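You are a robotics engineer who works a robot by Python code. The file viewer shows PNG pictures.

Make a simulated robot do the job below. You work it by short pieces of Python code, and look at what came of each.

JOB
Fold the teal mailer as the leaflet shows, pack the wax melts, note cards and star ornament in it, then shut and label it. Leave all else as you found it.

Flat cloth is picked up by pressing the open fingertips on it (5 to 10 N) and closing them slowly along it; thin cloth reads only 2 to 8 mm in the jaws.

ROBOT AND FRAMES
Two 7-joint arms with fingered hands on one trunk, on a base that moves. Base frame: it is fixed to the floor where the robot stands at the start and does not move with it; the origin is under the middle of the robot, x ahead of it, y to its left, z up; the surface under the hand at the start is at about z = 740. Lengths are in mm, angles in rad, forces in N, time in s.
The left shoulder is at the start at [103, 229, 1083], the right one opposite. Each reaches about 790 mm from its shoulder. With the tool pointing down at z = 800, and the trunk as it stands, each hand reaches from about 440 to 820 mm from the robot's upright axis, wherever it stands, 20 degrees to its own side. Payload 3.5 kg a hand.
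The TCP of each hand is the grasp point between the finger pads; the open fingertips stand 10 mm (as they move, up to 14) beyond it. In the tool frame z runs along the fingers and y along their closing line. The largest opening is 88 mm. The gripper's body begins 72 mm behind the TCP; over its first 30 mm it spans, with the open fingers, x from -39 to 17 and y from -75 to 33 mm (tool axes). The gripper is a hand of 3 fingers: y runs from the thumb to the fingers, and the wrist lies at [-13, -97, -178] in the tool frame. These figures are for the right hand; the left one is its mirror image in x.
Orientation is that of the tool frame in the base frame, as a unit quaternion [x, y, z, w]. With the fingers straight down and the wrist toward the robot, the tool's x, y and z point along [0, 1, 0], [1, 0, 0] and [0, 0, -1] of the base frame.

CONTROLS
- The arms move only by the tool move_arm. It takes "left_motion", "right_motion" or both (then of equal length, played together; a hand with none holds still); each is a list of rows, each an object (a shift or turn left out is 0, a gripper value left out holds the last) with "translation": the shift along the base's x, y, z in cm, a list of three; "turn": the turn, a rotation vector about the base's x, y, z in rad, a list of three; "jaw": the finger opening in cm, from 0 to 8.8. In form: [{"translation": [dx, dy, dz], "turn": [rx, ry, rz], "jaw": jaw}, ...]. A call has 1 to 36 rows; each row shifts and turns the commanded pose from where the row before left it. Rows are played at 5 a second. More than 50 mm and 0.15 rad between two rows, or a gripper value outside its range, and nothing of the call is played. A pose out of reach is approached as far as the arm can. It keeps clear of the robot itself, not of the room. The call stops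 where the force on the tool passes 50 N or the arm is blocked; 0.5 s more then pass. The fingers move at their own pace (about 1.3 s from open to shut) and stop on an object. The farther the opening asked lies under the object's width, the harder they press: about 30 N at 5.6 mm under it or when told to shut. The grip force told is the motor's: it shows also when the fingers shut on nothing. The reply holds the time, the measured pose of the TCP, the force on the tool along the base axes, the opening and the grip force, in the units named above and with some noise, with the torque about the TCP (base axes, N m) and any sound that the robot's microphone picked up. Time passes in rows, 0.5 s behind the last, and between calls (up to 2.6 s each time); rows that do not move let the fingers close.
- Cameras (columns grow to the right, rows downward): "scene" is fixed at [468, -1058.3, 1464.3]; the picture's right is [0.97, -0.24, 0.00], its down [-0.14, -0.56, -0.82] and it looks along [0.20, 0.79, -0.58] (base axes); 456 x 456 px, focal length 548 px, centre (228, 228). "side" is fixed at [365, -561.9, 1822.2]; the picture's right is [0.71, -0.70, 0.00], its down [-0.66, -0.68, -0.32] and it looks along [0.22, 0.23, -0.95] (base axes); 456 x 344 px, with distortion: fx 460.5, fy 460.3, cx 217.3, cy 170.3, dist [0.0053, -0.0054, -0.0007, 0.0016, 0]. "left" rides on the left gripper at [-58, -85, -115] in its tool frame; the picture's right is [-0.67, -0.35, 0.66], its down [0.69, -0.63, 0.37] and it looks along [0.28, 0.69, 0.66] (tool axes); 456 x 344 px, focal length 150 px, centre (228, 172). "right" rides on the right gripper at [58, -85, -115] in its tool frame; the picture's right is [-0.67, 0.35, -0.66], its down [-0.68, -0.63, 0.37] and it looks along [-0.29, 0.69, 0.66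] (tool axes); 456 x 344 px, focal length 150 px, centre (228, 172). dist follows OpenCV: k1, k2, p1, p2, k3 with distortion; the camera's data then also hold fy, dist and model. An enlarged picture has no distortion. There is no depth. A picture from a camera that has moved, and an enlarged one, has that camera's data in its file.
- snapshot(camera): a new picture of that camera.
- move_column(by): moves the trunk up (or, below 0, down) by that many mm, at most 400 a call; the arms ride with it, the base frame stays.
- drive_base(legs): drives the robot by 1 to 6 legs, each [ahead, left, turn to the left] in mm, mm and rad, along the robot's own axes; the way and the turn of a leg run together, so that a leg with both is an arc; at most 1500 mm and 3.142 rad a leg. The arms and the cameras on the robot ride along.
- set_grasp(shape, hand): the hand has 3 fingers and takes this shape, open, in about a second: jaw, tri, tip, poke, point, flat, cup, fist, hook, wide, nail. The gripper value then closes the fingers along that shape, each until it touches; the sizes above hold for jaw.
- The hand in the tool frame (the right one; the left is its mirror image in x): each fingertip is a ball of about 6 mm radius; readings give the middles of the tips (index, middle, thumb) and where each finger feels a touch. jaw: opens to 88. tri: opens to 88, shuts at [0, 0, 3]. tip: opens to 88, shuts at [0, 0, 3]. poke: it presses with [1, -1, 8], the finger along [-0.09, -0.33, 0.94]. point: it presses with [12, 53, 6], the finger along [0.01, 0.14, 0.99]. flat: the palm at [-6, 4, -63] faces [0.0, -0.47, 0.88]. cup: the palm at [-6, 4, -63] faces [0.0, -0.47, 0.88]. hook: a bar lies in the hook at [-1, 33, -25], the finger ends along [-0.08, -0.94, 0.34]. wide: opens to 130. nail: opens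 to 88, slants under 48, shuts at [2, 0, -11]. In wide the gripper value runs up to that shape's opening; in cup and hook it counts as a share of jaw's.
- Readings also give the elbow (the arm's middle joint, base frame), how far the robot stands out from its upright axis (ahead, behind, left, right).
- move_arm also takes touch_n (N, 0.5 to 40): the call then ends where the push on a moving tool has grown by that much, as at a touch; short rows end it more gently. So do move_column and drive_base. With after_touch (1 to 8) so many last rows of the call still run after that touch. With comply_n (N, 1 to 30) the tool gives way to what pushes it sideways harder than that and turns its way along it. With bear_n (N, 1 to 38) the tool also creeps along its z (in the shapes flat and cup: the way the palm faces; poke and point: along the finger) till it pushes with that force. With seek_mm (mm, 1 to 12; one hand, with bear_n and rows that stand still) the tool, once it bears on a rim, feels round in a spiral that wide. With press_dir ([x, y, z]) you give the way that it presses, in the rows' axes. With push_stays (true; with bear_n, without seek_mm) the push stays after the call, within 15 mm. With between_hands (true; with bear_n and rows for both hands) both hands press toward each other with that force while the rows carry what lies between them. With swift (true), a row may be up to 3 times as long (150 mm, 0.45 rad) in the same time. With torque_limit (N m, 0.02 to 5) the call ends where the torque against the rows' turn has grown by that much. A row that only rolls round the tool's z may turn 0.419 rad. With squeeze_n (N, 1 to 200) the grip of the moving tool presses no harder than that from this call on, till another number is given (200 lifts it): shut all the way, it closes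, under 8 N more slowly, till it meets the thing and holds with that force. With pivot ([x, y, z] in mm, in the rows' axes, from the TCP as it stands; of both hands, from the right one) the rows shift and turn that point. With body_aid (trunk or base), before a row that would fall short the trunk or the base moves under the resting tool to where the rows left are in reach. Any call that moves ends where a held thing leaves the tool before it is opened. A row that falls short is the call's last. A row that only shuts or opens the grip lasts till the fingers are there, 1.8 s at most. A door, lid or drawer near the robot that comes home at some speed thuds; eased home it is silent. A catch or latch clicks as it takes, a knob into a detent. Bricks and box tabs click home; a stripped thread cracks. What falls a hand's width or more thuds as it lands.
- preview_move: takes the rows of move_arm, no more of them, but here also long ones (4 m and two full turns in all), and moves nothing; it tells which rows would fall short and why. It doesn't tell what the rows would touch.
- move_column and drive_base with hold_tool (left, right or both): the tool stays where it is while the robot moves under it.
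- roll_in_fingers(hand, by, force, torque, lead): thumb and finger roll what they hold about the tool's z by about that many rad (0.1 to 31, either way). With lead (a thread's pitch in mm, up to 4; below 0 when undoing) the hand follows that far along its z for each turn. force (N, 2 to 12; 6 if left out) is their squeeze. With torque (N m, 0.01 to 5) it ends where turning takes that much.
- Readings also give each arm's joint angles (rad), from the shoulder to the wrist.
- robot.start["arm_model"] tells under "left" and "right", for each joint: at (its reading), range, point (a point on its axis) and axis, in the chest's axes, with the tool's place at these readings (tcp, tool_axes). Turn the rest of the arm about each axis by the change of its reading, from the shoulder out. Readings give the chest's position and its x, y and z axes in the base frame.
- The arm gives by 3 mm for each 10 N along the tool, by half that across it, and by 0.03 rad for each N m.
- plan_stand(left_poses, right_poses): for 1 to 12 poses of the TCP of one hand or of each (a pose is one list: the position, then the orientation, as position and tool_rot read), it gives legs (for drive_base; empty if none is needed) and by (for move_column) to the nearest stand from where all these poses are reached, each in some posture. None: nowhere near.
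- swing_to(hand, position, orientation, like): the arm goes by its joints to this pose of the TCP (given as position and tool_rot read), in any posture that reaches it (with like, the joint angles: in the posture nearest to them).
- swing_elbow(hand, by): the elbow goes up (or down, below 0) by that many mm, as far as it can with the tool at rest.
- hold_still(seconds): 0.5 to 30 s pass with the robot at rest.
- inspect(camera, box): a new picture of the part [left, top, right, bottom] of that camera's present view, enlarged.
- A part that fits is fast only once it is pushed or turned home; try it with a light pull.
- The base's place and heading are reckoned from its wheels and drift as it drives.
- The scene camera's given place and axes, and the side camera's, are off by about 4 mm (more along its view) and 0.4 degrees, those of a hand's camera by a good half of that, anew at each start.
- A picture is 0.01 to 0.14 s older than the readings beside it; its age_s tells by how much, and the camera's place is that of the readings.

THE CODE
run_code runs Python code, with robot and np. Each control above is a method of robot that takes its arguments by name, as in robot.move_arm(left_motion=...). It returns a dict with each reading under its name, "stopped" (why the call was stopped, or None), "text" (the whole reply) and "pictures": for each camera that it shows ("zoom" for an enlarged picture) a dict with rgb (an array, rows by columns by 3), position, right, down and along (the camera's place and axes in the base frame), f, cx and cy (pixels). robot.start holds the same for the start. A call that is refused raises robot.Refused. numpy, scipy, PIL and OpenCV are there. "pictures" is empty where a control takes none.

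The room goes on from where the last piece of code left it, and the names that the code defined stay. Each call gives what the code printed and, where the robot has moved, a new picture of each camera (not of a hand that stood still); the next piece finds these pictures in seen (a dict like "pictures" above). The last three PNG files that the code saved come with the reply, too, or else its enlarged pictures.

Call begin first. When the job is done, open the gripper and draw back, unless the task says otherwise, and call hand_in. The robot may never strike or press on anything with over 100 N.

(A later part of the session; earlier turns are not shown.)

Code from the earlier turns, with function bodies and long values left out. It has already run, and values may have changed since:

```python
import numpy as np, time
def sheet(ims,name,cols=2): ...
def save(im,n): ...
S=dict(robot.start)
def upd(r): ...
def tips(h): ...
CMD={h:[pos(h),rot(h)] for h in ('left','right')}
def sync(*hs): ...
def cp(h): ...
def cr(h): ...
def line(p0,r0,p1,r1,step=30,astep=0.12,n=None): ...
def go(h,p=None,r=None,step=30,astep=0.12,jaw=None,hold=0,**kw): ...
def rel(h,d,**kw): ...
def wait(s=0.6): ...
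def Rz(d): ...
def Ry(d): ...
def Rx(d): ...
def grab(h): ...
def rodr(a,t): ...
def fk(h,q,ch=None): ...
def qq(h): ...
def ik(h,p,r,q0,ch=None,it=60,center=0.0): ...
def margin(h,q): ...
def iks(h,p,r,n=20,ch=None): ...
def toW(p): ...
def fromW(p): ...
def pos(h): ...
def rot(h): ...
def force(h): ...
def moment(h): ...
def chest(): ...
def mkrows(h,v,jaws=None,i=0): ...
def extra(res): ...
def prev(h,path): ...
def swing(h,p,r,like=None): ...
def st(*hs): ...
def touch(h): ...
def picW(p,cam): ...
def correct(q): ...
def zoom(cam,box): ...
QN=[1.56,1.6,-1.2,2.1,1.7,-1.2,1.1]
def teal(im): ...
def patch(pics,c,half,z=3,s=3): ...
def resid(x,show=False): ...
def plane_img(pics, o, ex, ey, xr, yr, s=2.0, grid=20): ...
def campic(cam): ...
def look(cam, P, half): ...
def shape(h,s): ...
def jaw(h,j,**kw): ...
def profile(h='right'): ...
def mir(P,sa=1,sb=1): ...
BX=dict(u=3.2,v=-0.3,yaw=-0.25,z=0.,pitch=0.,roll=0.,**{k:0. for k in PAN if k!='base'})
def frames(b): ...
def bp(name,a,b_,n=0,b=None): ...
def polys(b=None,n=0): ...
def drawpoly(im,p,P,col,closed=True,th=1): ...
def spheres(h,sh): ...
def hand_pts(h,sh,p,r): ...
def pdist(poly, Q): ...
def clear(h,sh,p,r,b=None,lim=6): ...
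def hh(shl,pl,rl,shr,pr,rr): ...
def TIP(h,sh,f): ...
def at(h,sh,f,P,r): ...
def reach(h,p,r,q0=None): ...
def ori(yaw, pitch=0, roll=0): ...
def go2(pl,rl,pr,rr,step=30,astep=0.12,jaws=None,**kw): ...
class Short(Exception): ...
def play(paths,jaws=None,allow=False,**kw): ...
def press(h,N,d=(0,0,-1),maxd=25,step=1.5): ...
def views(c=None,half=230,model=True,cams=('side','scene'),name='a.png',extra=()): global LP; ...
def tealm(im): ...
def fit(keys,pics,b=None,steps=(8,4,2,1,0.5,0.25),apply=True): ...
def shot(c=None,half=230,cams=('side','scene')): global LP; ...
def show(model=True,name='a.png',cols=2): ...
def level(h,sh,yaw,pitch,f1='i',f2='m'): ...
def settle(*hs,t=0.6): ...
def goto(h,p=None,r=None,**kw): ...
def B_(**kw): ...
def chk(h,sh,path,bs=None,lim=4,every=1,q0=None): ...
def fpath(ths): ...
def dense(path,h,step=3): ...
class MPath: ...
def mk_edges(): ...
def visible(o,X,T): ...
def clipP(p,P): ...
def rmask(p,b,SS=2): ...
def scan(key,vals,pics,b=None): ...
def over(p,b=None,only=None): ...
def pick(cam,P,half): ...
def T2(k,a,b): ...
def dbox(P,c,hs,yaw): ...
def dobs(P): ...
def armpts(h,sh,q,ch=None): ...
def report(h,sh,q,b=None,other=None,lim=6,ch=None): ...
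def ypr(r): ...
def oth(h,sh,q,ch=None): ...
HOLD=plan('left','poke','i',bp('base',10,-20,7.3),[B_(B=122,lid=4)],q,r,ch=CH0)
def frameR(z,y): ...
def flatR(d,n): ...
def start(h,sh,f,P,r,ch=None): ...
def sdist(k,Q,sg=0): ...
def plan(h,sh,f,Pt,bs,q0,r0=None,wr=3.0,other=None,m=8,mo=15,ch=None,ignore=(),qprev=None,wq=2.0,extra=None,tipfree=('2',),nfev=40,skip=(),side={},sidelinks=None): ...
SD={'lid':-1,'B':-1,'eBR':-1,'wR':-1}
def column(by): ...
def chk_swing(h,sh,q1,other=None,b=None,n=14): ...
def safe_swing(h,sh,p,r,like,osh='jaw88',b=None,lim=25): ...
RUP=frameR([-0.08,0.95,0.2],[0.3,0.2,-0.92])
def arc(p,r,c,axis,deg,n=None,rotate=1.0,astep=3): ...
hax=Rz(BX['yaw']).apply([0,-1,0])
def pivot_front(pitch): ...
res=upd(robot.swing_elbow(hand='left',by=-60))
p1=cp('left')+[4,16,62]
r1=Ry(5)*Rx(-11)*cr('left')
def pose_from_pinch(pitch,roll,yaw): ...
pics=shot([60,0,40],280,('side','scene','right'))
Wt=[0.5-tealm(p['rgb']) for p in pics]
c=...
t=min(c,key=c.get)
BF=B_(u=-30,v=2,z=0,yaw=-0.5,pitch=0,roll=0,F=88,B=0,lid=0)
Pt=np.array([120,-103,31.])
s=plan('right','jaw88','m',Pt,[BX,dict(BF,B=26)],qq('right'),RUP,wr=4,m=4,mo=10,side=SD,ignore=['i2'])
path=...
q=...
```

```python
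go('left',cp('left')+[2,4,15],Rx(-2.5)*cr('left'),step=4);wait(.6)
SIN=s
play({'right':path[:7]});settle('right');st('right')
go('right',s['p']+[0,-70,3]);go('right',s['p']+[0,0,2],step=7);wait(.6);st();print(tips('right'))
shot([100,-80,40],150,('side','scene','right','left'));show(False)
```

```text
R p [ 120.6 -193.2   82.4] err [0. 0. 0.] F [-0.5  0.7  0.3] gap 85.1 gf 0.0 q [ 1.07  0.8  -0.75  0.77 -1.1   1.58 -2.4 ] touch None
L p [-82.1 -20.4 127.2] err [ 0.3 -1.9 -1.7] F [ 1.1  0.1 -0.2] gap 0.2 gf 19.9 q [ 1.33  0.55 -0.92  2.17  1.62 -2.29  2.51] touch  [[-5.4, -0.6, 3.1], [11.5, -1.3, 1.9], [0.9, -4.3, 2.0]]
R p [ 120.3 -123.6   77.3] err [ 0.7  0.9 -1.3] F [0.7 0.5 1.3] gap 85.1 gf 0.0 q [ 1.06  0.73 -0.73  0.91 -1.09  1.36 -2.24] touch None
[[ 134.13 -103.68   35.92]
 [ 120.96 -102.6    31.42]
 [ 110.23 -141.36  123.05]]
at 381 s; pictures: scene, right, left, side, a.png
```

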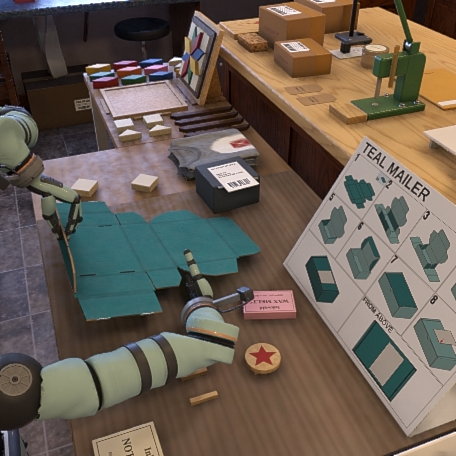

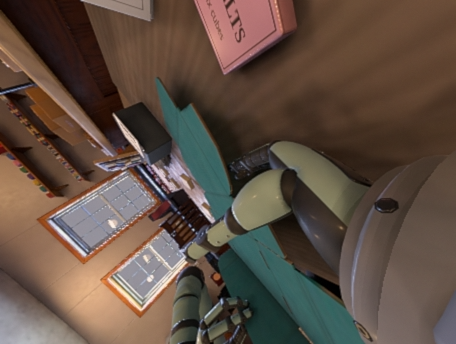

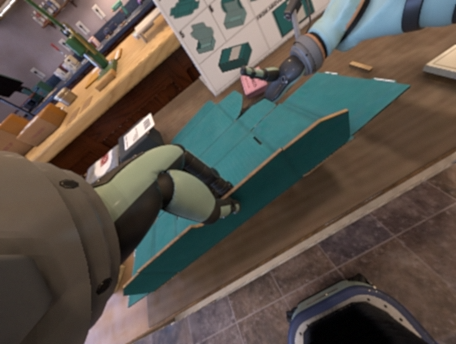

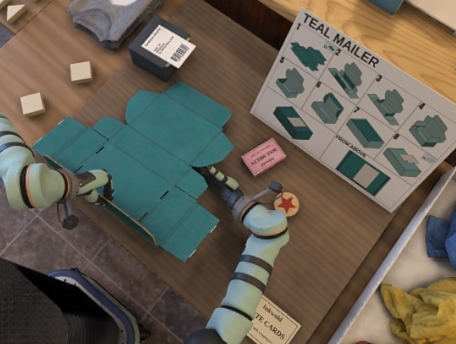

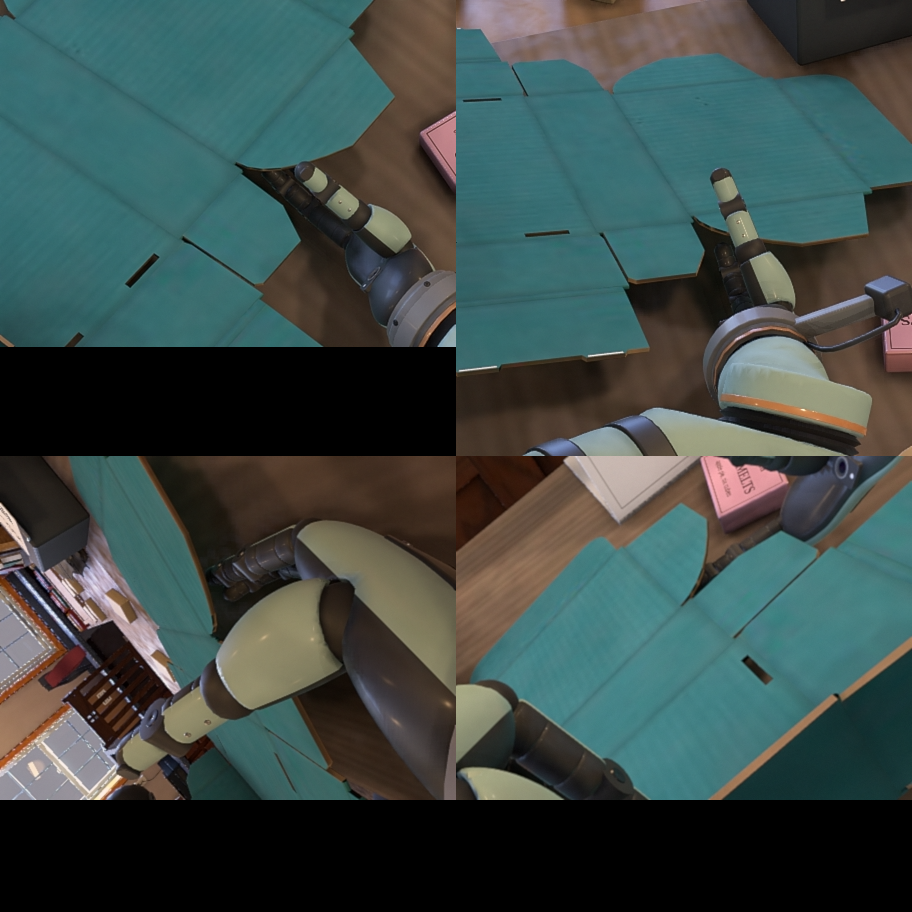

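```python
r1=ori(0,7);p1=np.array([-101,-42,56.])
path=line(*CMD['left'],p1,r1,n=18);print(prev('left',path))
play({'left':path});wait(.6);f0=force('left');st()
res=rel('left',[0,0,-8],step=1,touch_n=1.5,quiet=True);st('left')
jaw('left',40);wait(.5);rel('left',[-5,0,55],step=10);settle('left')
FH=np.array([-96,0,0]);pics=shot([60,0,40],280,('side','scene','right'));Wt=[0.5-tealm(p['rgb']) for p in pics]
BX.update(v=-7,roll=0,yaw=0)
c={t:sum((rmask(p,B_(**pivot_front(t)))*W).sum() for p,W in zip(pics,Wt)) for t in range(4,16,2)};t=min(c,key=c.get);print(t)
BX.update(pivot_front(t));fit(['u','v','yaw','B','F'],pics,steps=(2,1));show();st('right')
```

```text
every row is in reach
L p [-100.6  -41.6   54.2] err [ 0.4  0.4 -1.8] F [0.7 1.  0. ] gap 0.2 gf 20.0 q [ 1.36  0.36 -1.29  2.1   1.43 -2.56  2.77] touch  [[-5.3, -1.6, 3.0], [11.5, -1.9, 2.7], [2.2, -4.3, 2.1]]
R p [ 120.3 -123.8   77.1] err [ 0.7  0.7 -1.5] F [ 0.2 -0.2 -0.5] gap 83.3 gf 0.0 q [ 1.06  0.73 -0.73  0.92 -1.09  1.36 -2.23] touch  [[5.1, 44.2, 4.1], -, -]
L p [-101.4  -42.2   50.7] err [0. 0. 0.] F [-0.2  0.7  0.3] gap 0.2 gf 19.7 q [ 1.35  0.35 -1.29  2.1   1.41 -2.55  2.76] touch  [[-5.1, -0.8, 2.5], [11.5, -1.9, 3.4], [0.8, -4.3, 2.2]]
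12
{'u': np.float64(-36.8), 'v': 1, 'yaw': 2.4, 'B': -4, 'F': 92}
R p [ 120.3 -123.8   77.2] err [ 0.7  0.7 -1.4] F [0.5 0.4 0.3] gap 83.4 gf 0.0 q [ 1.06  0.73 -0.73  0.92 -1.09  1.36 -2.23] touch  [-, [-9.5, 44.8, 5.2], -]
at 392 s; pictures: scene, left, side, a.png
```

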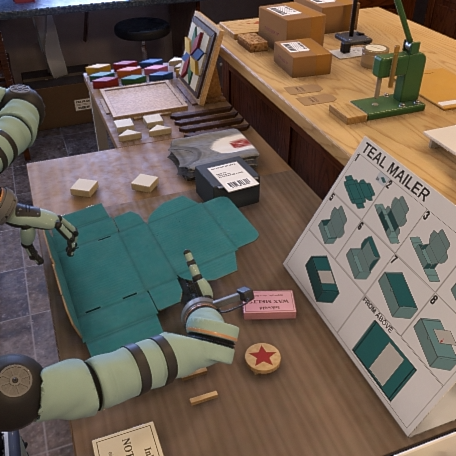

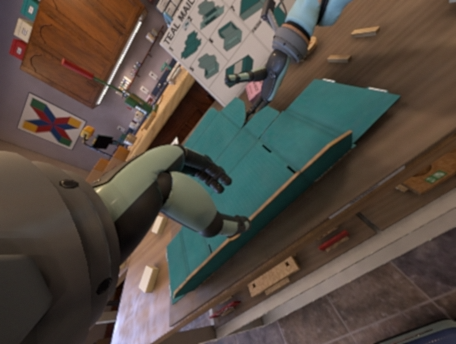

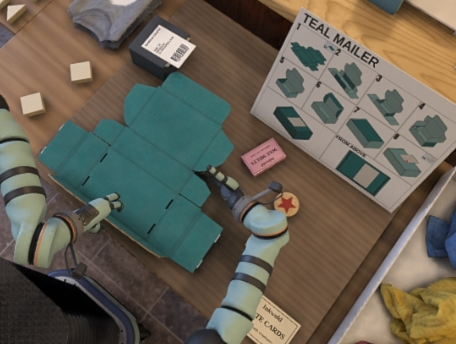

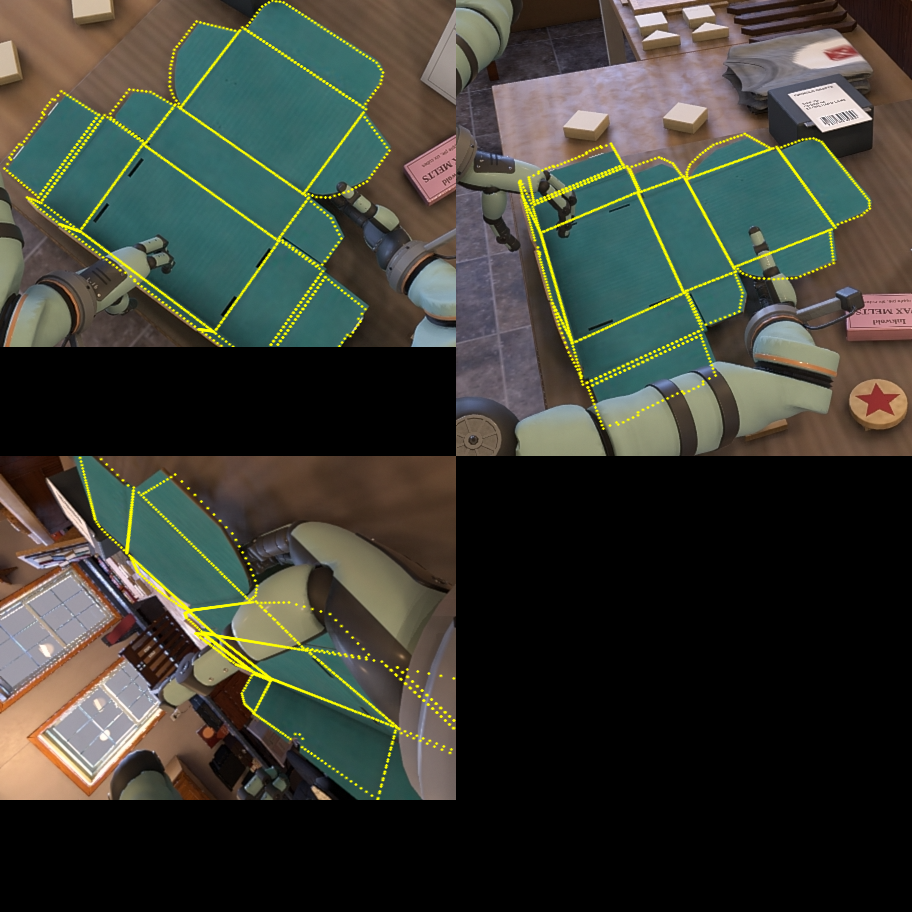

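```python
BX.update(B=0,wR=6);fit(['u','v','z','yaw','pitch','roll','wR','B'],pics,steps=(2,1))
FH=bp('base',-66.7,0);print(FH)
BFL=B_(u=FH[0]+66.7,v=BX['v'],z=0,pitch=0,roll=0,F=88,B=122,lid=4)
rel('left',[0,30,40]);shape('left','poke')
HOLD=plan('left','poke','i',bp('base',10,-20,7.3,BFL),[BFL],HOLD['q'],HOLD['r']);print(ypr(HOLD['r']),HOLD['q'],report('left','poke',HOLD['q'],BFL,lim=15))
path=line(*CMD['left'],HOLD['p']+[0,0,75],HOLD['r']);print(prev('left',path));chk('left','poke',path,lim=15,every=3)
print(clear('left','poke',HOLD['p']+[-2,0,14],HOLD['r'],lim=10))
```

```text
{'u': np.float64(-36.8), 'v': 0, 'z': np.float64(18.9), 'yaw': 2.4, 'pitch': -9.6, 'roll': -5.1, 'wR': -11, 'B': -2}
[-102.47   -2.75    9.04]
[-50.  14.  29.] [ 1.23  0.61 -1.35  2.02  0.51 -1.43  1.16] {'base': (0.1, 'i2'), 'F': (6.1, 'palm'), 'B': (12.7, 'm0'), 'lid': (6.9, 'palm'), 'table': (2.7, 'i2')}
every row is in reach
0 [-98. -12. 141.] ik 0.0 0.25 {}
3 [-71. -14. 120.] ik 0.0 0.28 {}
6 [-43. -17. 100.] ik 0.0 0.32 {}
8 [-25. -19.  87.] ik 0.0 0.37 {}
{'base': (-6.4, 'i2')}
at 394 s; pictures: scene, left, side
```

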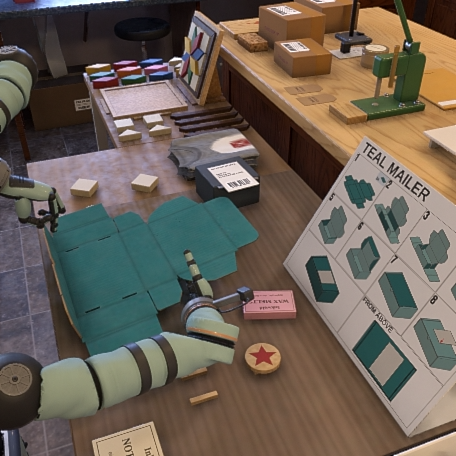

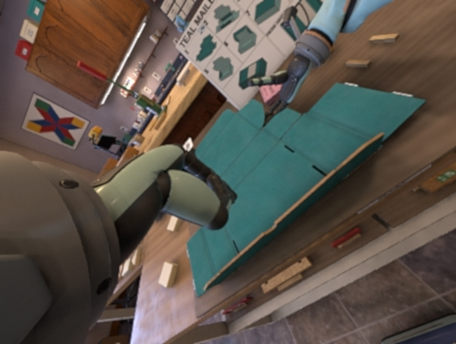

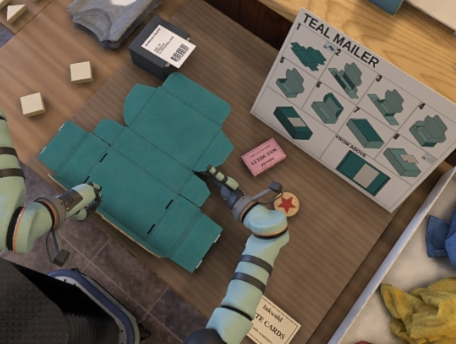

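```python
HOLD=plan('left','poke','i',bp('base',10,-45,7.3,BFL),[BFL],HOLD['q'],HOLD['r']);print(ypr(HOLD['r']),HOLD['q'],report('left','poke',HOLD['q'],BFL,lim=15))
goto('left',HOLD['p']+[0,0,75],HOLD['r']);go('left',HOLD['p']+[0,0,32],step=10)
wait(.5);f0=force('left');fr0=force('right')
go('left',HOLD['p']+[0,0,3],step=2.5);wait(.6);st()
for k in range(8):
    f=(force('left')-f0)[2]
    if f>12: break
    rel('left',[0,0,-min(2.5,max(.8,(13-f)*0.4))]);wait(.5)
st();print(tips('left')[0],S['left_fingertips'][0],force('right')-fr0)
BX.update(BFL);BX.update(B=22,lid=3,wR=3);pics=shot([40,0,40],260,('side','scene','right'));scan('B',np.arange(10,35,3),pics);fit(['u','v','yaw','B','lid','wR'],pics,steps=(2,1));show()
```

```text
[-48.   8.  33.] [ 1.23  0.44 -1.3   1.91  0.63 -1.68  1.16] {'base': (0.1, 'i2'), 'F': (6.2, 'palm'), 'B': (12.3, 'm0'), 'lid': (6.9, 'palm'), 'table': (2.7, 'i2')}
L p [-25.  -43.2  17.7] err [-0.9  1.   2.5] F [-0.9  0.3  7.3] gap 0.0 gf 0.1 q [ 1.5   0.49 -1.54  1.94  0.74 -1.64  1.43] touch  [[-3.4, 2.7, 8.8], -, -]
R p [ 120.6 -125.3   78.3] err [ 1.  -0.9 -0.3] F [ 0.6 -0.3 -3.5] gap 83.0 gf 0.1 q [ 1.06  0.73 -0.73  0.92 -1.1   1.36 -2.23] touch  [[3.9, 43.0, 3.6], [-10.0, 47.1, 4.7], -]
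L p [-24.4 -44.3  13.3] err [-0.3 -0.1  6.8] F [ 0.2  1.  16.4] gap 0.0 gf 0.1 q [ 1.49  0.49 -1.55  1.94  0.72 -1.63  1.43] touch  [[-3.7, 4.4, 8.9], -, -]
R p [ 119.4 -123.9   77.4] err [-0.2  0.6 -1.2] F [-0.4 -0.3 -1.4] gap 79.1 gf 0.0 q [ 1.06  0.73 -0.73  0.91 -1.1   1.36 -2.23] touch  [[3.5, 37.3, 6.3], -, -]
[-23.21 -46.35  10.02] [-2.2, 2.0, 2.8] [-1.74 -0.2  -1.1 ]
{'u': np.float64(-32.8), 'v': -1, 'yaw': 2.4, 'B': 25.0, 'lid': 5, 'wR': 7}
at 411 s; pictures: scene, right, left, side, a.png
```

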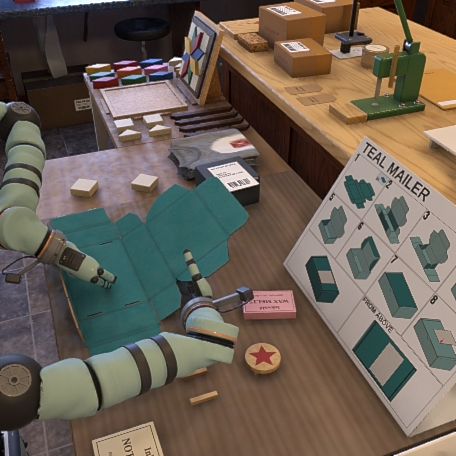

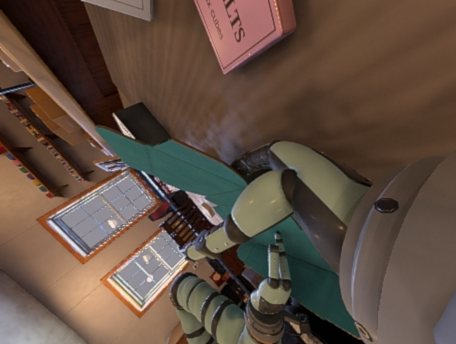

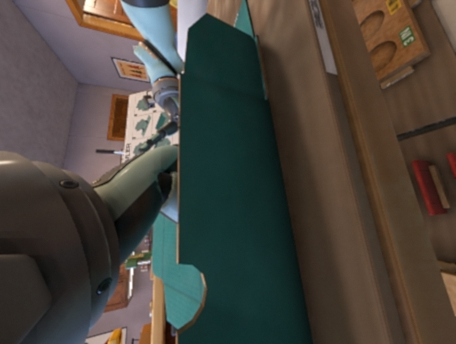

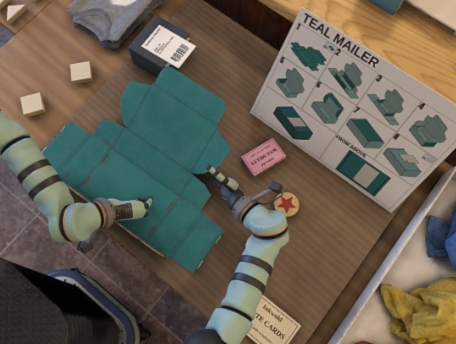

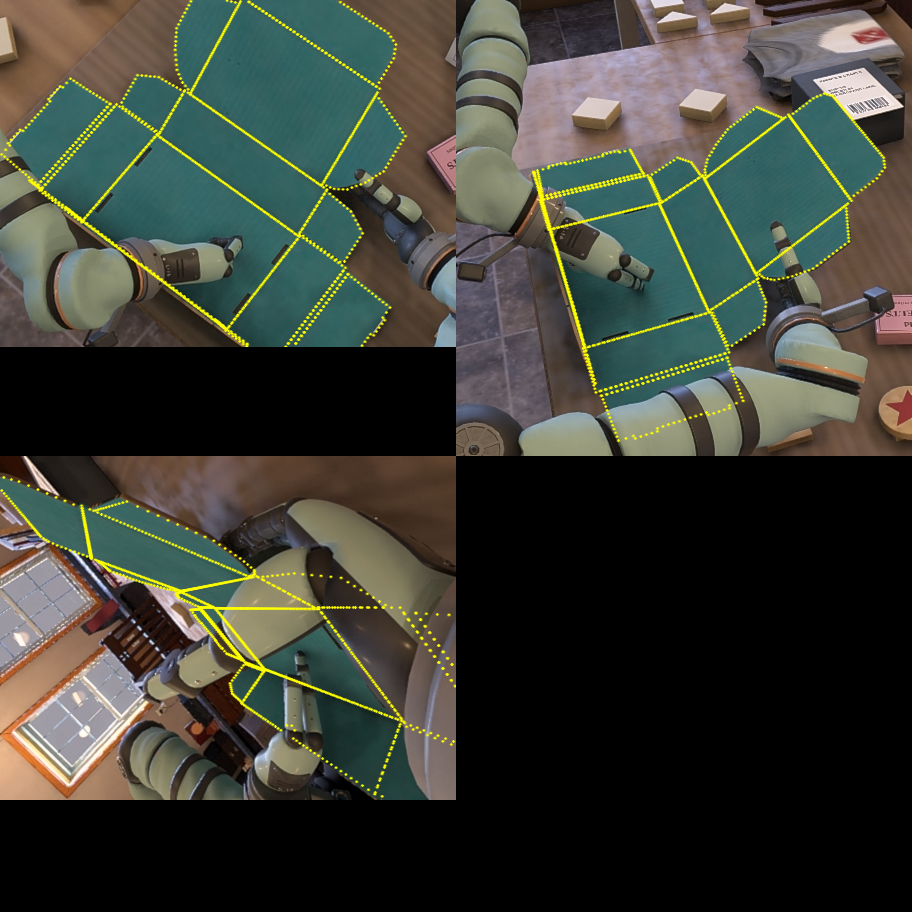

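```python
OL=oth('left','poke',qq('left'));print(toW(S['right_elbow']),toW(S['left_elbow']))
T=frames(BX)['lid'];print((tips('right')-T[1])@T[0])
q=qq('right');rprev=rot('right');BP={}
for th in (30,42,54,66,78,90,102,112,122):
    b=B_(B=th,lid=5,wR=3);P=bp('lid',152,-100,-7.3,b)
    r0=Ry(-(th-25)*0.85)*SIN['r']
    s=plan('right','jaw88','m',P,b,q,r0,wr=5,other=OL,m=5,mo=12,side=SD,ignore=['i2'],qprev=q,wq=3);q=s['q'];BP[th]=s
    print(th,s['p'].round(),'z',s['r'].apply([0,0,1]),'y',s['r'].apply([0,1,0]),s['q'],round(s['cost'],1),report('right','jaw88',q,b,OL,lim=6))
path=[(BP[t]['p'],BP[t]['r']) for t in BP];print(prev('right',path))
```

```text
[-189.26 -370.85  167.3 ] [-128.17  270.9   227.2 ]
[[ 168.63 -110.88   -4.98]
 [ 153.09 -107.27   -9.61]
 [ 188.42 -146.01   76.03]]
30 [ 112. -116.   85.] z [-0.04  0.93  0.37] y [ 0.23  0.37 -0.9 ] [ 1.05  0.73 -0.73  0.94 -1.1   1.35 -2.27] 0.0 {'lid': (0.4, 'm2'), 'wR': (0.1, 'm2')}
42 [  97. -117.   99.] z [-0.13  0.92  0.36] y [ 0.35  0.38 -0.86] [ 1.01  0.76 -0.69  1.05 -1.1   1.33 -2.36] 0.2 {'lid': (0.4, 'm2'), 'wR': (0.1, 'm2')}
54 [  78. -118.  110.] z [-0.21  0.92  0.34] y [ 0.47  0.4  -0.78] [ 0.95  0.8  -0.63  1.17 -1.1   1.27 -2.47] 0.3 {'lid': (0.4, 'm2'), 'wR': (0.1, 'm2')}
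66 [  56. -119.  117.] z [-0.27  0.92  0.3 ] y [ 0.59  0.4  -0.7 ] [ 0.86  0.82 -0.57  1.31 -1.11  1.2  -2.55] 0.4 {'lid': (0.4, 'm2'), 'wR': (0.1, 'm2')}
78 [  34. -118.  121.] z [-0.28  0.93  0.24] y [ 0.69  0.37 -0.62] [ 0.76  0.85 -0.49  1.47 -1.16  1.1  -2.56] 0.5 {'lid': (0.4, 'm2'), 'wR': (0.1, 'm2')}
90 [  10. -116.  120.] z [-0.27  0.95  0.16] y [ 0.79  0.32 -0.53] [ 0.65  0.85 -0.41  1.63 -1.24  0.99 -2.56] 0.7 {'lid': (0.4, 'm2'), 'wR': (0.1, 'm2')}
102 [ -13. -114.  115.] z [-0.25  0.97  0.08] y [ 0.87  0.26 -0.43] [ 0.54  0.85 -0.35  1.78 -1.34  0.88 -2.56] 1.1 {'lid': (0.4, 'm2'), 'wR': (0.1, 'm2')}
112 [ -31. -111.  108.] z [-0.21  0.98 -0.  ] y [ 0.92  0.2  -0.33] [ 0.44  0.85 -0.32  1.89 -1.44  0.78 -2.56] 1.4 {'lid': (0.4, 'm2'), 'wR': (0.1, 'm2')}
122 [ -48. -109.   97.] z [-0.17  0.98 -0.09] y [ 0.96  0.14 -0.23] [ 0.37  0.85 -0.32  1.98 -1.54  0.68 -2.56] 2.1 {'lid': (0.4, 'm2'), 'wR': (0.1, 'm2')}
every row is in reach
at 413 s; pictures: scene, side
```

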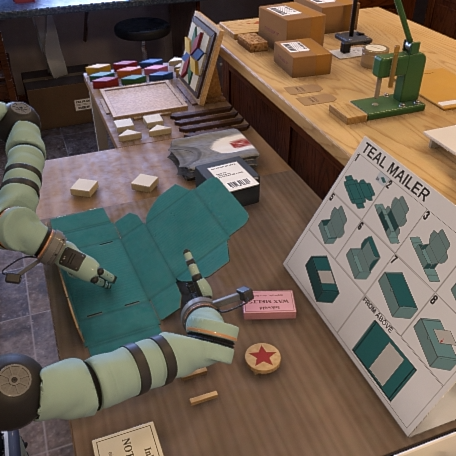

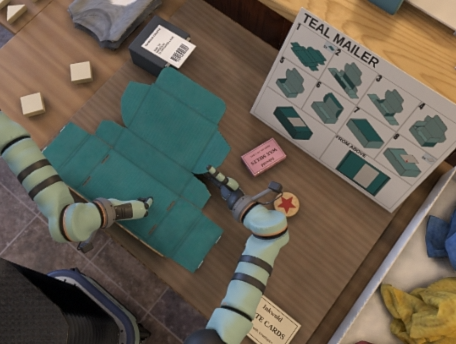

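```python
def elb(h): return toW(S[h+'_elbow'])
for seg in ([30,42,54],[66,78,90]):
    play({'right':dense([(BP[t]['p'],BP[t]['r']) for t in seg],'right',4)});wait(.5);st();print(elb('right'))
BX.update(B=90);pics=shot([10,0,100],260,('side','scene','right'));scan('B',np.arange(75,100,3),pics);fit(['u','v','yaw','B','lid','wR'],pics,steps=(2,1));show()
```

```text
L p [-25.9 -43.   10.3] err [-1.8  1.2  3.8] F [-0.5  2.2 14.9] gap 0.0 gf 0.1 q [ 1.49  0.49 -1.55  1.94  0.72 -1.63  1.43] touch  [[-4.2, 2.1, 8.8], -, -]
R p [  78.2 -118.8  110.6] err [ 0.5 -0.5  0.5] F [ 1.6 -0.3 -1.3] gap 79.4 gf 0.0 q [ 0.95  0.81 -0.64  1.2  -1.1   1.25 -2.44] touch  [[2.6, 38.1, 6.4], -, -]
[-218.67 -402.64  158.4 ]
L p [-26.2 -43.5  10.2] err [-2.   0.6  3.7] F [-0.4  1.1 13.2] gap 0.0 gf 0.2 q [ 1.49  0.49 -1.55  1.93  0.72 -1.63  1.43] touch  [[-2.8, 7.2, 9.0], -, -]
R p [   9.3 -116.2  118.9] err [-1.   0.2 -1.4] F [ 1.8 -0.4  0.7] gap 79.8 gf 0.0 q [ 0.66  0.91 -0.47  1.66 -1.15  0.92 -2.57] touch  [-, [-11.7, 45.9, 5.3], -]
[-283.46 -444.16  136.5 ]
{'u': np.float64(-36.8), 'v': -1, 'yaw': 3.0, 'B': 90.0, 'lid': 5, 'wR': 1}
at 426 s; pictures: scene, right, side, a.png
```

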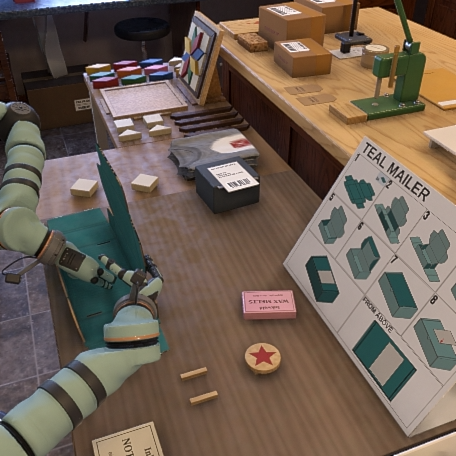

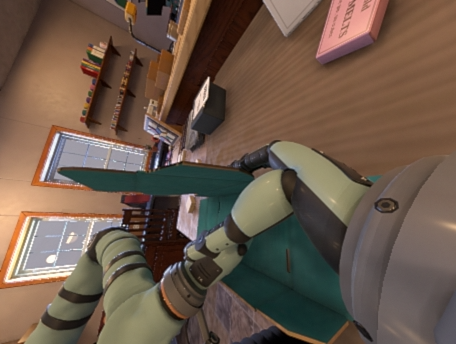

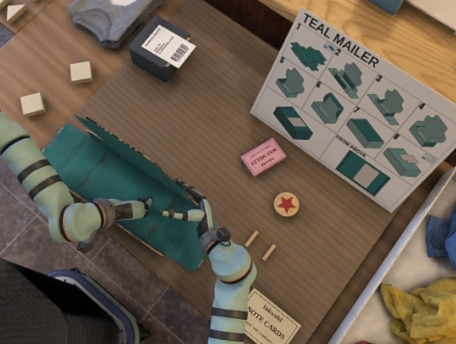

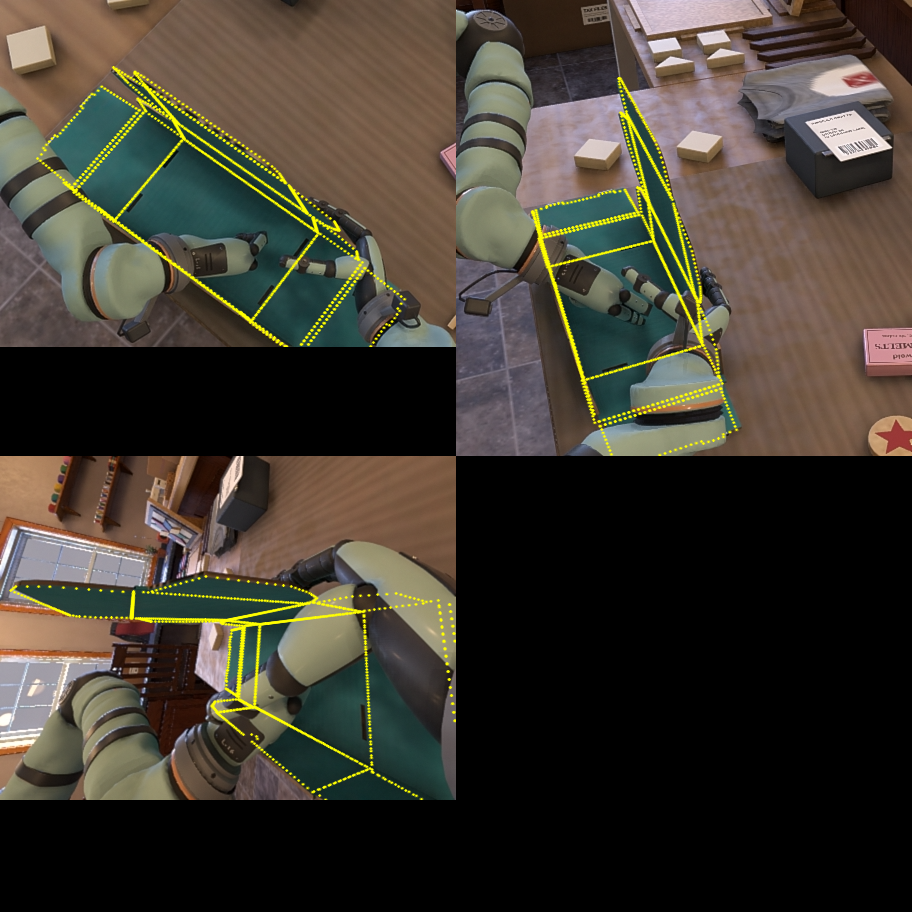

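```python
off=np.array([-2.5,0,0])
play({'right':dense([(BP[t]['p']+off,BP[t]['r']) for t in (102,112,122)],'right',3)});wait(.6);st();print(elb('right'))
BX.update(B=120);pics=shot([-30,0,100],240,('side','scene','right'));scan('B',np.arange(108,130,2),pics);fit(['u','yaw','B','lid'],pics,steps=(2,1));a=[over(p) for p in pics[:2]]
play({'right':dense([(BP[t]['p'],BP[t]['r']) for t in (112,102,90,78,66)],'right',4)});wait(1);st()
BX.update(B=88,lid=0,wR=0);pics=shot([10,0,100],240,('side','scene','right'));scan('B',np.arange(74,100,2),pics);fit(['u','v','yaw','B','lid','wR'],pics,steps=(2,1));sheet(a+[over(p) for p in pics[:2]],'a.png')
```

```text
L p [-25.2 -44.   11.6] err [-1.1  0.2  5.1] F [-0.3  0.1 13. ] gap 0.0 gf 0.1 q [ 1.49  0.49 -1.55  1.93  0.72 -1.63  1.43] touch  [[-2.9, 7.0, 8.6], -, -]
R p [ -49.3 -108.1   98.6] err [1.1 0.8 1.2] F [ 2.7 -0.5  1.3] gap 80.9 gf 0.1 q [ 0.42  0.99 -0.45  2.01 -1.37  0.51 -2.56] touch  [-, [-12.1, 47.3, 4.2], -]
[-346.42 -473.62  130.4 ]
{'u': np.float64(-33.8), 'yaw': 3.6, 'B': 122.0, 'lid': 5}
L p [-25.3 -43.9  11.6] err [-1.2  0.2  5.1] F [ 0.5 -0.2 12.8] gap 0.0 gf 0.0 q [ 1.49  0.49 -1.55  1.93  0.72 -1.63  1.43] touch  [[-3.4, 6.5, 9.7], -, -]
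R p [  55.7 -119.3  115.9] err [-0.4 -0.2 -1. ] F [-0.6  0.3 -0.7] gap 80.5 gf 0.0 q [ 0.86  0.83 -0.57  1.32 -1.1   1.19 -2.55] touch None
{'u': np.float64(-34.8), 'v': 1, 'yaw': 3.3, 'B': 92.0, 'lid': -1, 'wR': -3}
at 447 s; pictures: scene, right, side, a.png
```

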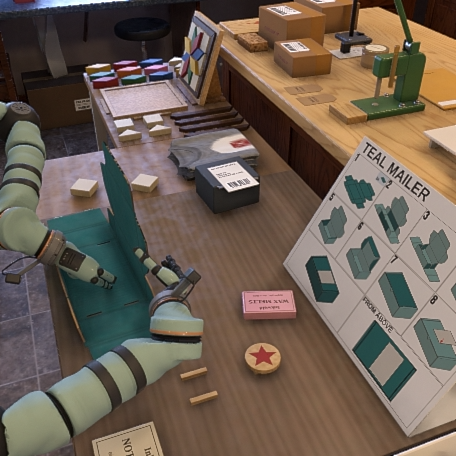

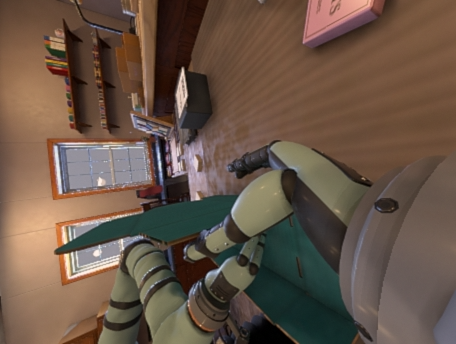

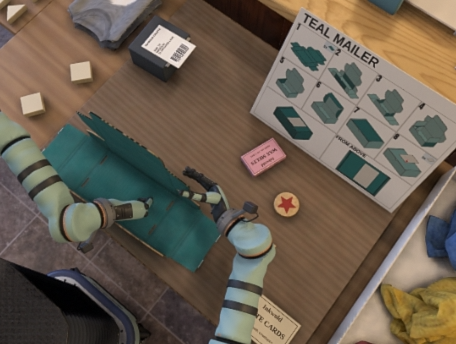

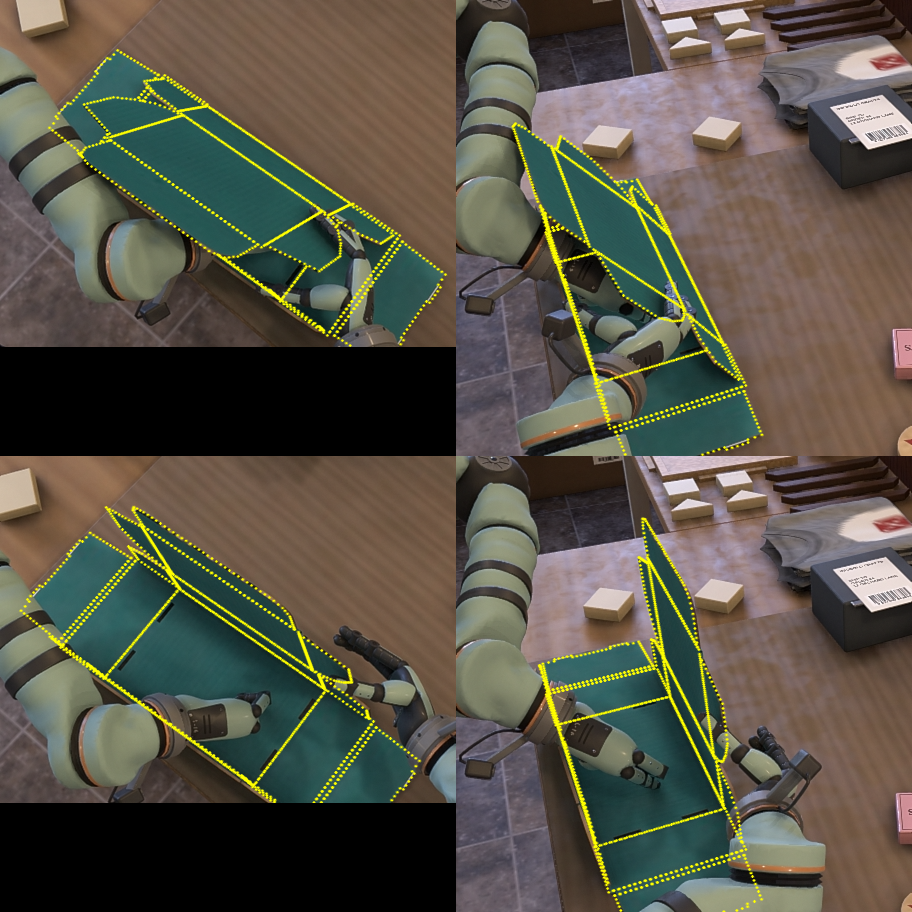

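```python
BX.update(wR=0)
play({'right':dense([(BP[78]['p'],BP[78]['r'])],'right',8)})
rel('right',[0,-70,5],step=10);rel('right',[-30,-60,110]);settle('right');st('right');print(elb('right'))
go('right',[-30,-260,250]);settle('right')
safe_swing('right','jaw88',[-40,-270,220],ori(50,10),[1.38,1.7,-1.18,2.1,1.92,-0.8,0.4],'poke')
rel('left',[0,0,45],step=8);go('left',[-60,60,130],ori(-60,10,10));settle()
pics=shot([-10,0,100],260,('side','scene','right','left'));fit(['u','v','yaw','B','lid','F'],pics[:3],steps=(2,1));show()
```

```text
R p [   3.  -249.   233.2] err [0. 0. 0.] F [ 0.6 -0.4  0.2] gap 80.5 gf 0.0 q [ 0.66  1.24 -0.28  1.57 -0.93  1.33 -2.6 ] touch None
[-306.32 -499.98  221.3 ]
swing [ 1.31  1.85 -0.99  2.1   2.34 -0.8  -0.19] 0.0 {}
[ 1.18  1.85 -0.84  2.1   2.33 -0.81 -0.17] [-361.66 -520.16  399.7 ]
{'u': np.float64(-33.8), 'v': -1, 'yaw': 3.3, 'B': 92.0, 'lid': -1, 'F': 83}
at 467 s; pictures: scene, right, left, side, a.png
```

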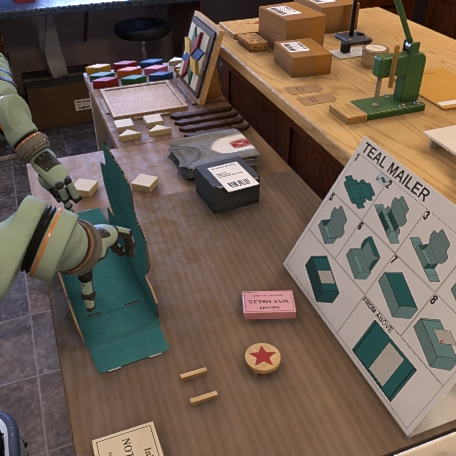

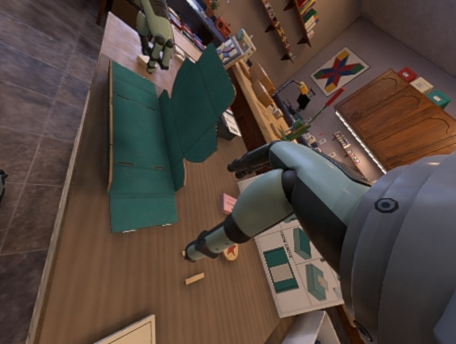

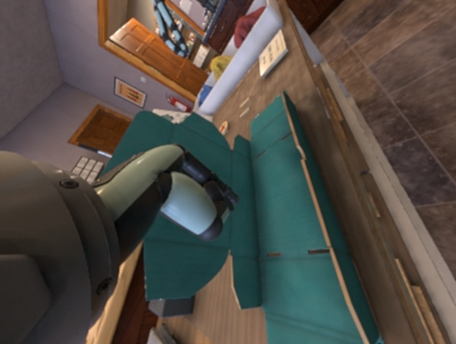

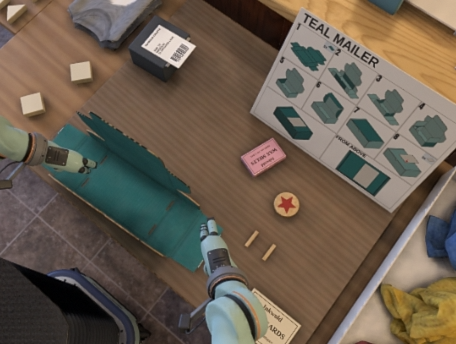

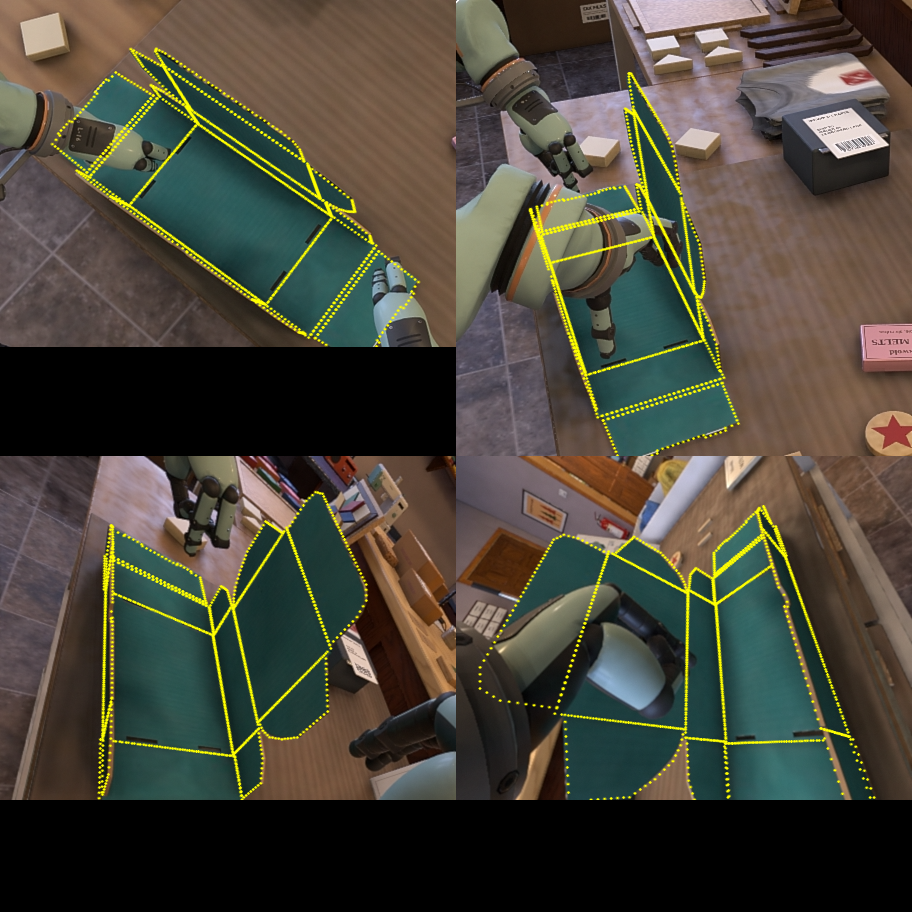

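```python
shape('right','point')
def planhold(h,a,b_,states,r0,m=8):
    P=bp('base',a,b_,7.3);q,_=ik(h,at(h,'poke','i',P,r0),r0,QN,center=.5)
    s=plan(h,'poke','i',P,states,q,r0,m=m,wr=6)
    print('hold',ypr(s['r']),s['q'],[report(h,'poke',s['q'],b,lim=m) for b in states]);return s
HOLD=planhold('left',2,5,[B_(F=122),BX],ori(-80,4,6));OL=oth('left','poke',HOLD['q'])
def planseq(h,sh,f,specs,r0,other=None,q=None,verbose=True,**kw):
    out=[];kw=dict(dict(wr=6,m=5,mo=12,wq=3),**kw)
    for P,b in specs:
        r=r0(b) if callable(r0) else r0
        if q is None: q,_=ik(h,at(h,sh,f,P,r),r,QN,center=.5)
        elif not out: q,_=ik(h,at(h,sh,f,P,r),r,q,center=.5)
        s=plan(h,sh,f,P,b,q,r,other=other,qprev=q,**kw);q=s['q'];out.append(s)
        if verbose: print(np.round(P),ypr(s['r']),'mg',round(margin(h,q),2),'c',round(s['cost'],1),report(h,sh,q,b if isinstance(b,dict) else b[0],other,lim=3))
    return out
def PR_(ss): return [(s['p'],s['r']) for s in ss]
print('F');SF=planseq('right','point','i',[(bp('F',-118,-30,-7.5,B_(F=t)),B_(F=t)) for t in(65,85,100,112,124)],ori(50,45),OL)
print('B');SB=planseq('right','point','i',[(bp('lid',140,-70,7.5,B_(B=t)),B_(B=t)) for t in(105,92,80,68)],ori(40,35),OL)
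def earspec(e,ts,rho=48,z=33):
    sa=-1 if e[1]=='F' else 1;sb=1 if e[2]=='L' else -1
    return [(bp(e,sa*(66.7+z),sb*(105.8+rho),-7.5,B_(**{e:t})),B_(**{e:max(t,0)})) for t in ts]
ETS=(-15,0,20,40,60,80,100,115,128)
print('eFR');SE1=planseq('right','point','i',earspec('eFR',ETS),ori(75,15),OL)
print('eBR');SE2=planseq('right','point','i',earspec('eBR',ETS),ori(85,15),OL)
```

```text
hold [-80.   4.   6.] [ 1.36  0.82 -1.32  1.83  1.45 -0.79  0.1 ] [{'base': (-0.0, 'i2'), 'table': (2.6, 'i2')}, {'base': (-0.0, 'i2'), 'table': (2.6, 'i2')}]
F
[-127.  -36.   45.] [60. 49.  4.] mg 0.38 c 3.7 {'F': (0.2, 'i2')}
[-111.  -35.   52.] [59. 52.  2.] mg 0.42 c 0.9 {'F': (0.2, 'i2')}
[-97. -35.  53.] [56. 53.  1.] mg 0.44 c 0.6 {'F': (0.2, 'i2')}
[-86. -34.  52.] [54. 52.  0.] mg 0.44 c 0.4 {'F': (0.2, 'i2')}
[-76. -33.  48.] [50. 52. -0.] mg 0.43 c 0.4 {'F': (0.2, 'i2')}
B
[ 11. -69.  70.] [45. 37.  2.] mg 0.42 c 0.6 {'lid': (0.2, 'i2')}
[ 27. -68.  74.] [43. 37.  1.] mg 0.45 c 0.1 {'lid': (0.2, 'i2')}
[ 42. -67.  75.] [41. 37.  0.] mg 0.47 c 0.1 {'lid': (0.2, 'i2')}
[ 58. -66.  72.] [39. 34.  2.] mg 0.51 c 0.2 {'lid': (0.2, 'i2')}
eFR
[-115. -156.   32.] [77. 16.  2.] mg 0.44 c 0.2 {}
[-103. -159.   33.] [75. 20. -6.] mg 0.43 c 1.0 {'eFR': (0.4, 'i2')}
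[ -86. -158.   35.] [74. 19. -2.] mg 0.48 c 0.2 {'eFR': (0.2, 'i2')}
[ -71. -151.   37.] [74. 18. -2.] mg 0.53 c 0.2 {'eFR': (0.2, 'i2')}
[ -59. -139.   39.] [75. 18. -1.] mg 0.56 c 0.1 {'eFR': (0.2, 'i2')}
[ -52. -124.   40.] [75. 18. -1.] mg 0.58 c 0.1 {'eFR': (0.2, 'i2')}
[ -50. -107.   40.] [76. 18.  0.] mg 0.59 c 0.1 {'eFR': (0.2, 'i2')}
[-53. -95.  40.] [77. 17.  0.] mg 0.58 c 0.1 {'eFR': (0.2, 'i2')}
[-58. -85.  39.] [77. 17.  1.] mg 0.56 c 0.1 {'eFR': (0.2, 'i2')}
eBR
[  60. -146.   35.] [85. 15. -0.] mg 0.67 c 0.0 {}
[  48. -150.   35.] [87. 13.  7.] mg 0.56 c 0.8 {'eBR': (0.3, 'i2')}
[  31. -151.   34.] [89. 15.  3.] mg 0.58 c 0.3 {'eBR': (0.2, 'i2')}
[  15. -146.   33.] [88. 16.  2.] mg 0.6 c 0.2 {'eBR': (0.2, 'i2')}
[   2. -135.   33.] [88. 16.  2.] mg 0.64 c 0.1 {'eBR': (0.2, 'i2')}
[  -7. -121.   33.] [88. 16.  1.] mg 0.68 c 0.1 {'eBR': (0.2, 'i2')}
[ -11. -105.   33.] [87. 16.  1.] mg 0.74 c 0.1 {'eBR': (0.2, 'i2')}
[-10. -92.  33.] [86. 16.  1.] mg 0.78 c 0.0 {'eBR': (0.2, 'i2')}
[ -6. -82.  33.] [86. 16.  0.] mg 0.82 c 0.0 {'eBR': (0.2, 'i2')}
at 471 s; pictures: scene, right, side
```

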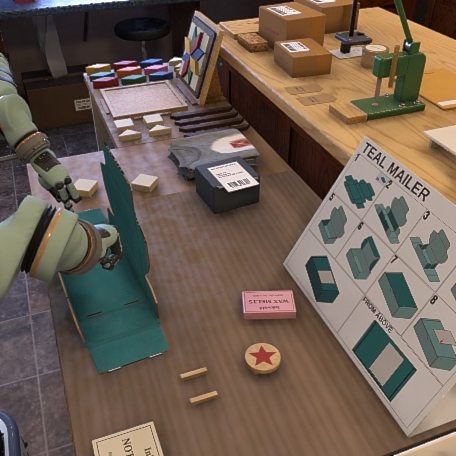

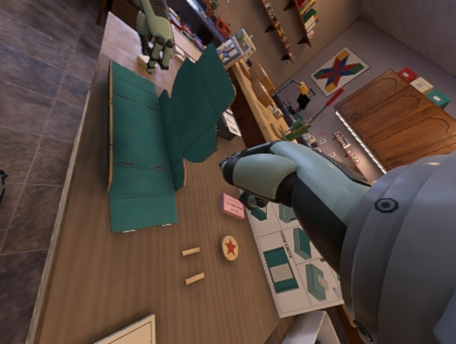

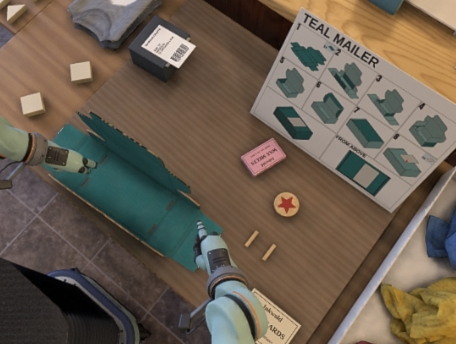

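```python
SH={'left':'poke','right':'point'}
OT={'left':'right','right':'left'}
def mv(h,wps,lim=3,step=30,b=None,ok=(),dry=False,**kw):
    path=[];p,r=CMD[h]
    for w in wps:
        p1,r1=(w if isinstance(w,tuple) else (w,r));p1=np.array(p1,float);path+=line(p,r,p1,r1,step,0.12);p,r=p1,r1
    fine=[];p,r=CMD[h]
    for p1,r1 in path: fine+=line(p,r,p1,r1,10,0.06);p,r=p1,r1
    o=OT[h];OO=oth(o,SH[o],qq(o));OO=(OO[0]+pos(o)-fk(o,qq(o))[0],OO[1]);q=qq(h);bad={}
    for i,(p,r) in enumerate(fine):
        q,e=ik(h,p,r,q,it=25,center=0.15)
        for k,v in report(h,SH[h],q,b,OO,lim=lim).items():
            if k not in ok and (k not in bad or v[0]<bad[k][0]): bad[k]=(*v,i,len(fine))
    pv=prev(h,path) if len(path)<=36 else prev(h,[path[i] for i in np.linspace(0,len(path)-1,36).astype(int)])
    if bad or 'every row' not in pv: print('mv',h,bad,pv[:300]);raise Short('transit unsafe')
    if not dry: return play({h:path},**kw)
def hold_at(h,s,N=12,up=70):
    mv(h,[(s['p']+[0,0,up],s['r']),s['p']+[0,0,14]]);goto(h,s['p']+[0,0,12],s['r']);press(h,N)
def run(h,ss,step=4,**kw): return play({h:dense(PR_(ss),h,step)},**kw)
hold_at('left',HOLD)
mv('right',[(SF[0]['p']+[-10,-40,90],SF[0]['r']),SF[0]['p']+[-10,-10,0]]);settle('right');go('right',SF[0]['p'],SF[0]['r']);print(elb('right'))
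run('right',SF[1:]);wait(.6);st()
pics=shot([-60,0,40],200,('side','scene','left'));print('loaded',scan('F',np.arange(108,130,2),pics))
run('right',SF[::-1][1:],6);wait(.6)
pics=shot([-60,0,40],200,('side','scene','left'));print(scan('F',np.arange(78,98,1),pics));show()
```

```text
press left 13.5
[-423.79 -454.26   90.9 ]
L p [-28.7   3.7  12.6] err [0.6 1.  7.2] F [ 0.4  0.5 10.7] gap 0.0 gf 0.1 q [ 1.54  0.86 -1.53  1.85  1.43 -0.61  0.15] touch  [[-4.7, 6.2, 8.5], -, -]
R p [-90.  -65.3   8. ] err [-1.5  1.4  1.1] F [-1.6 -1.   3. ] gap 0.0 gf 0.2 q [ 0.22  0.78 -0.62  2.1   2.05 -0.02 -1.49] touch  [[9.4, 56.7, 3.3], -, -]
loaded 118.0
87.0
at 495 s; pictures: scene, right, left, side, a.png
```

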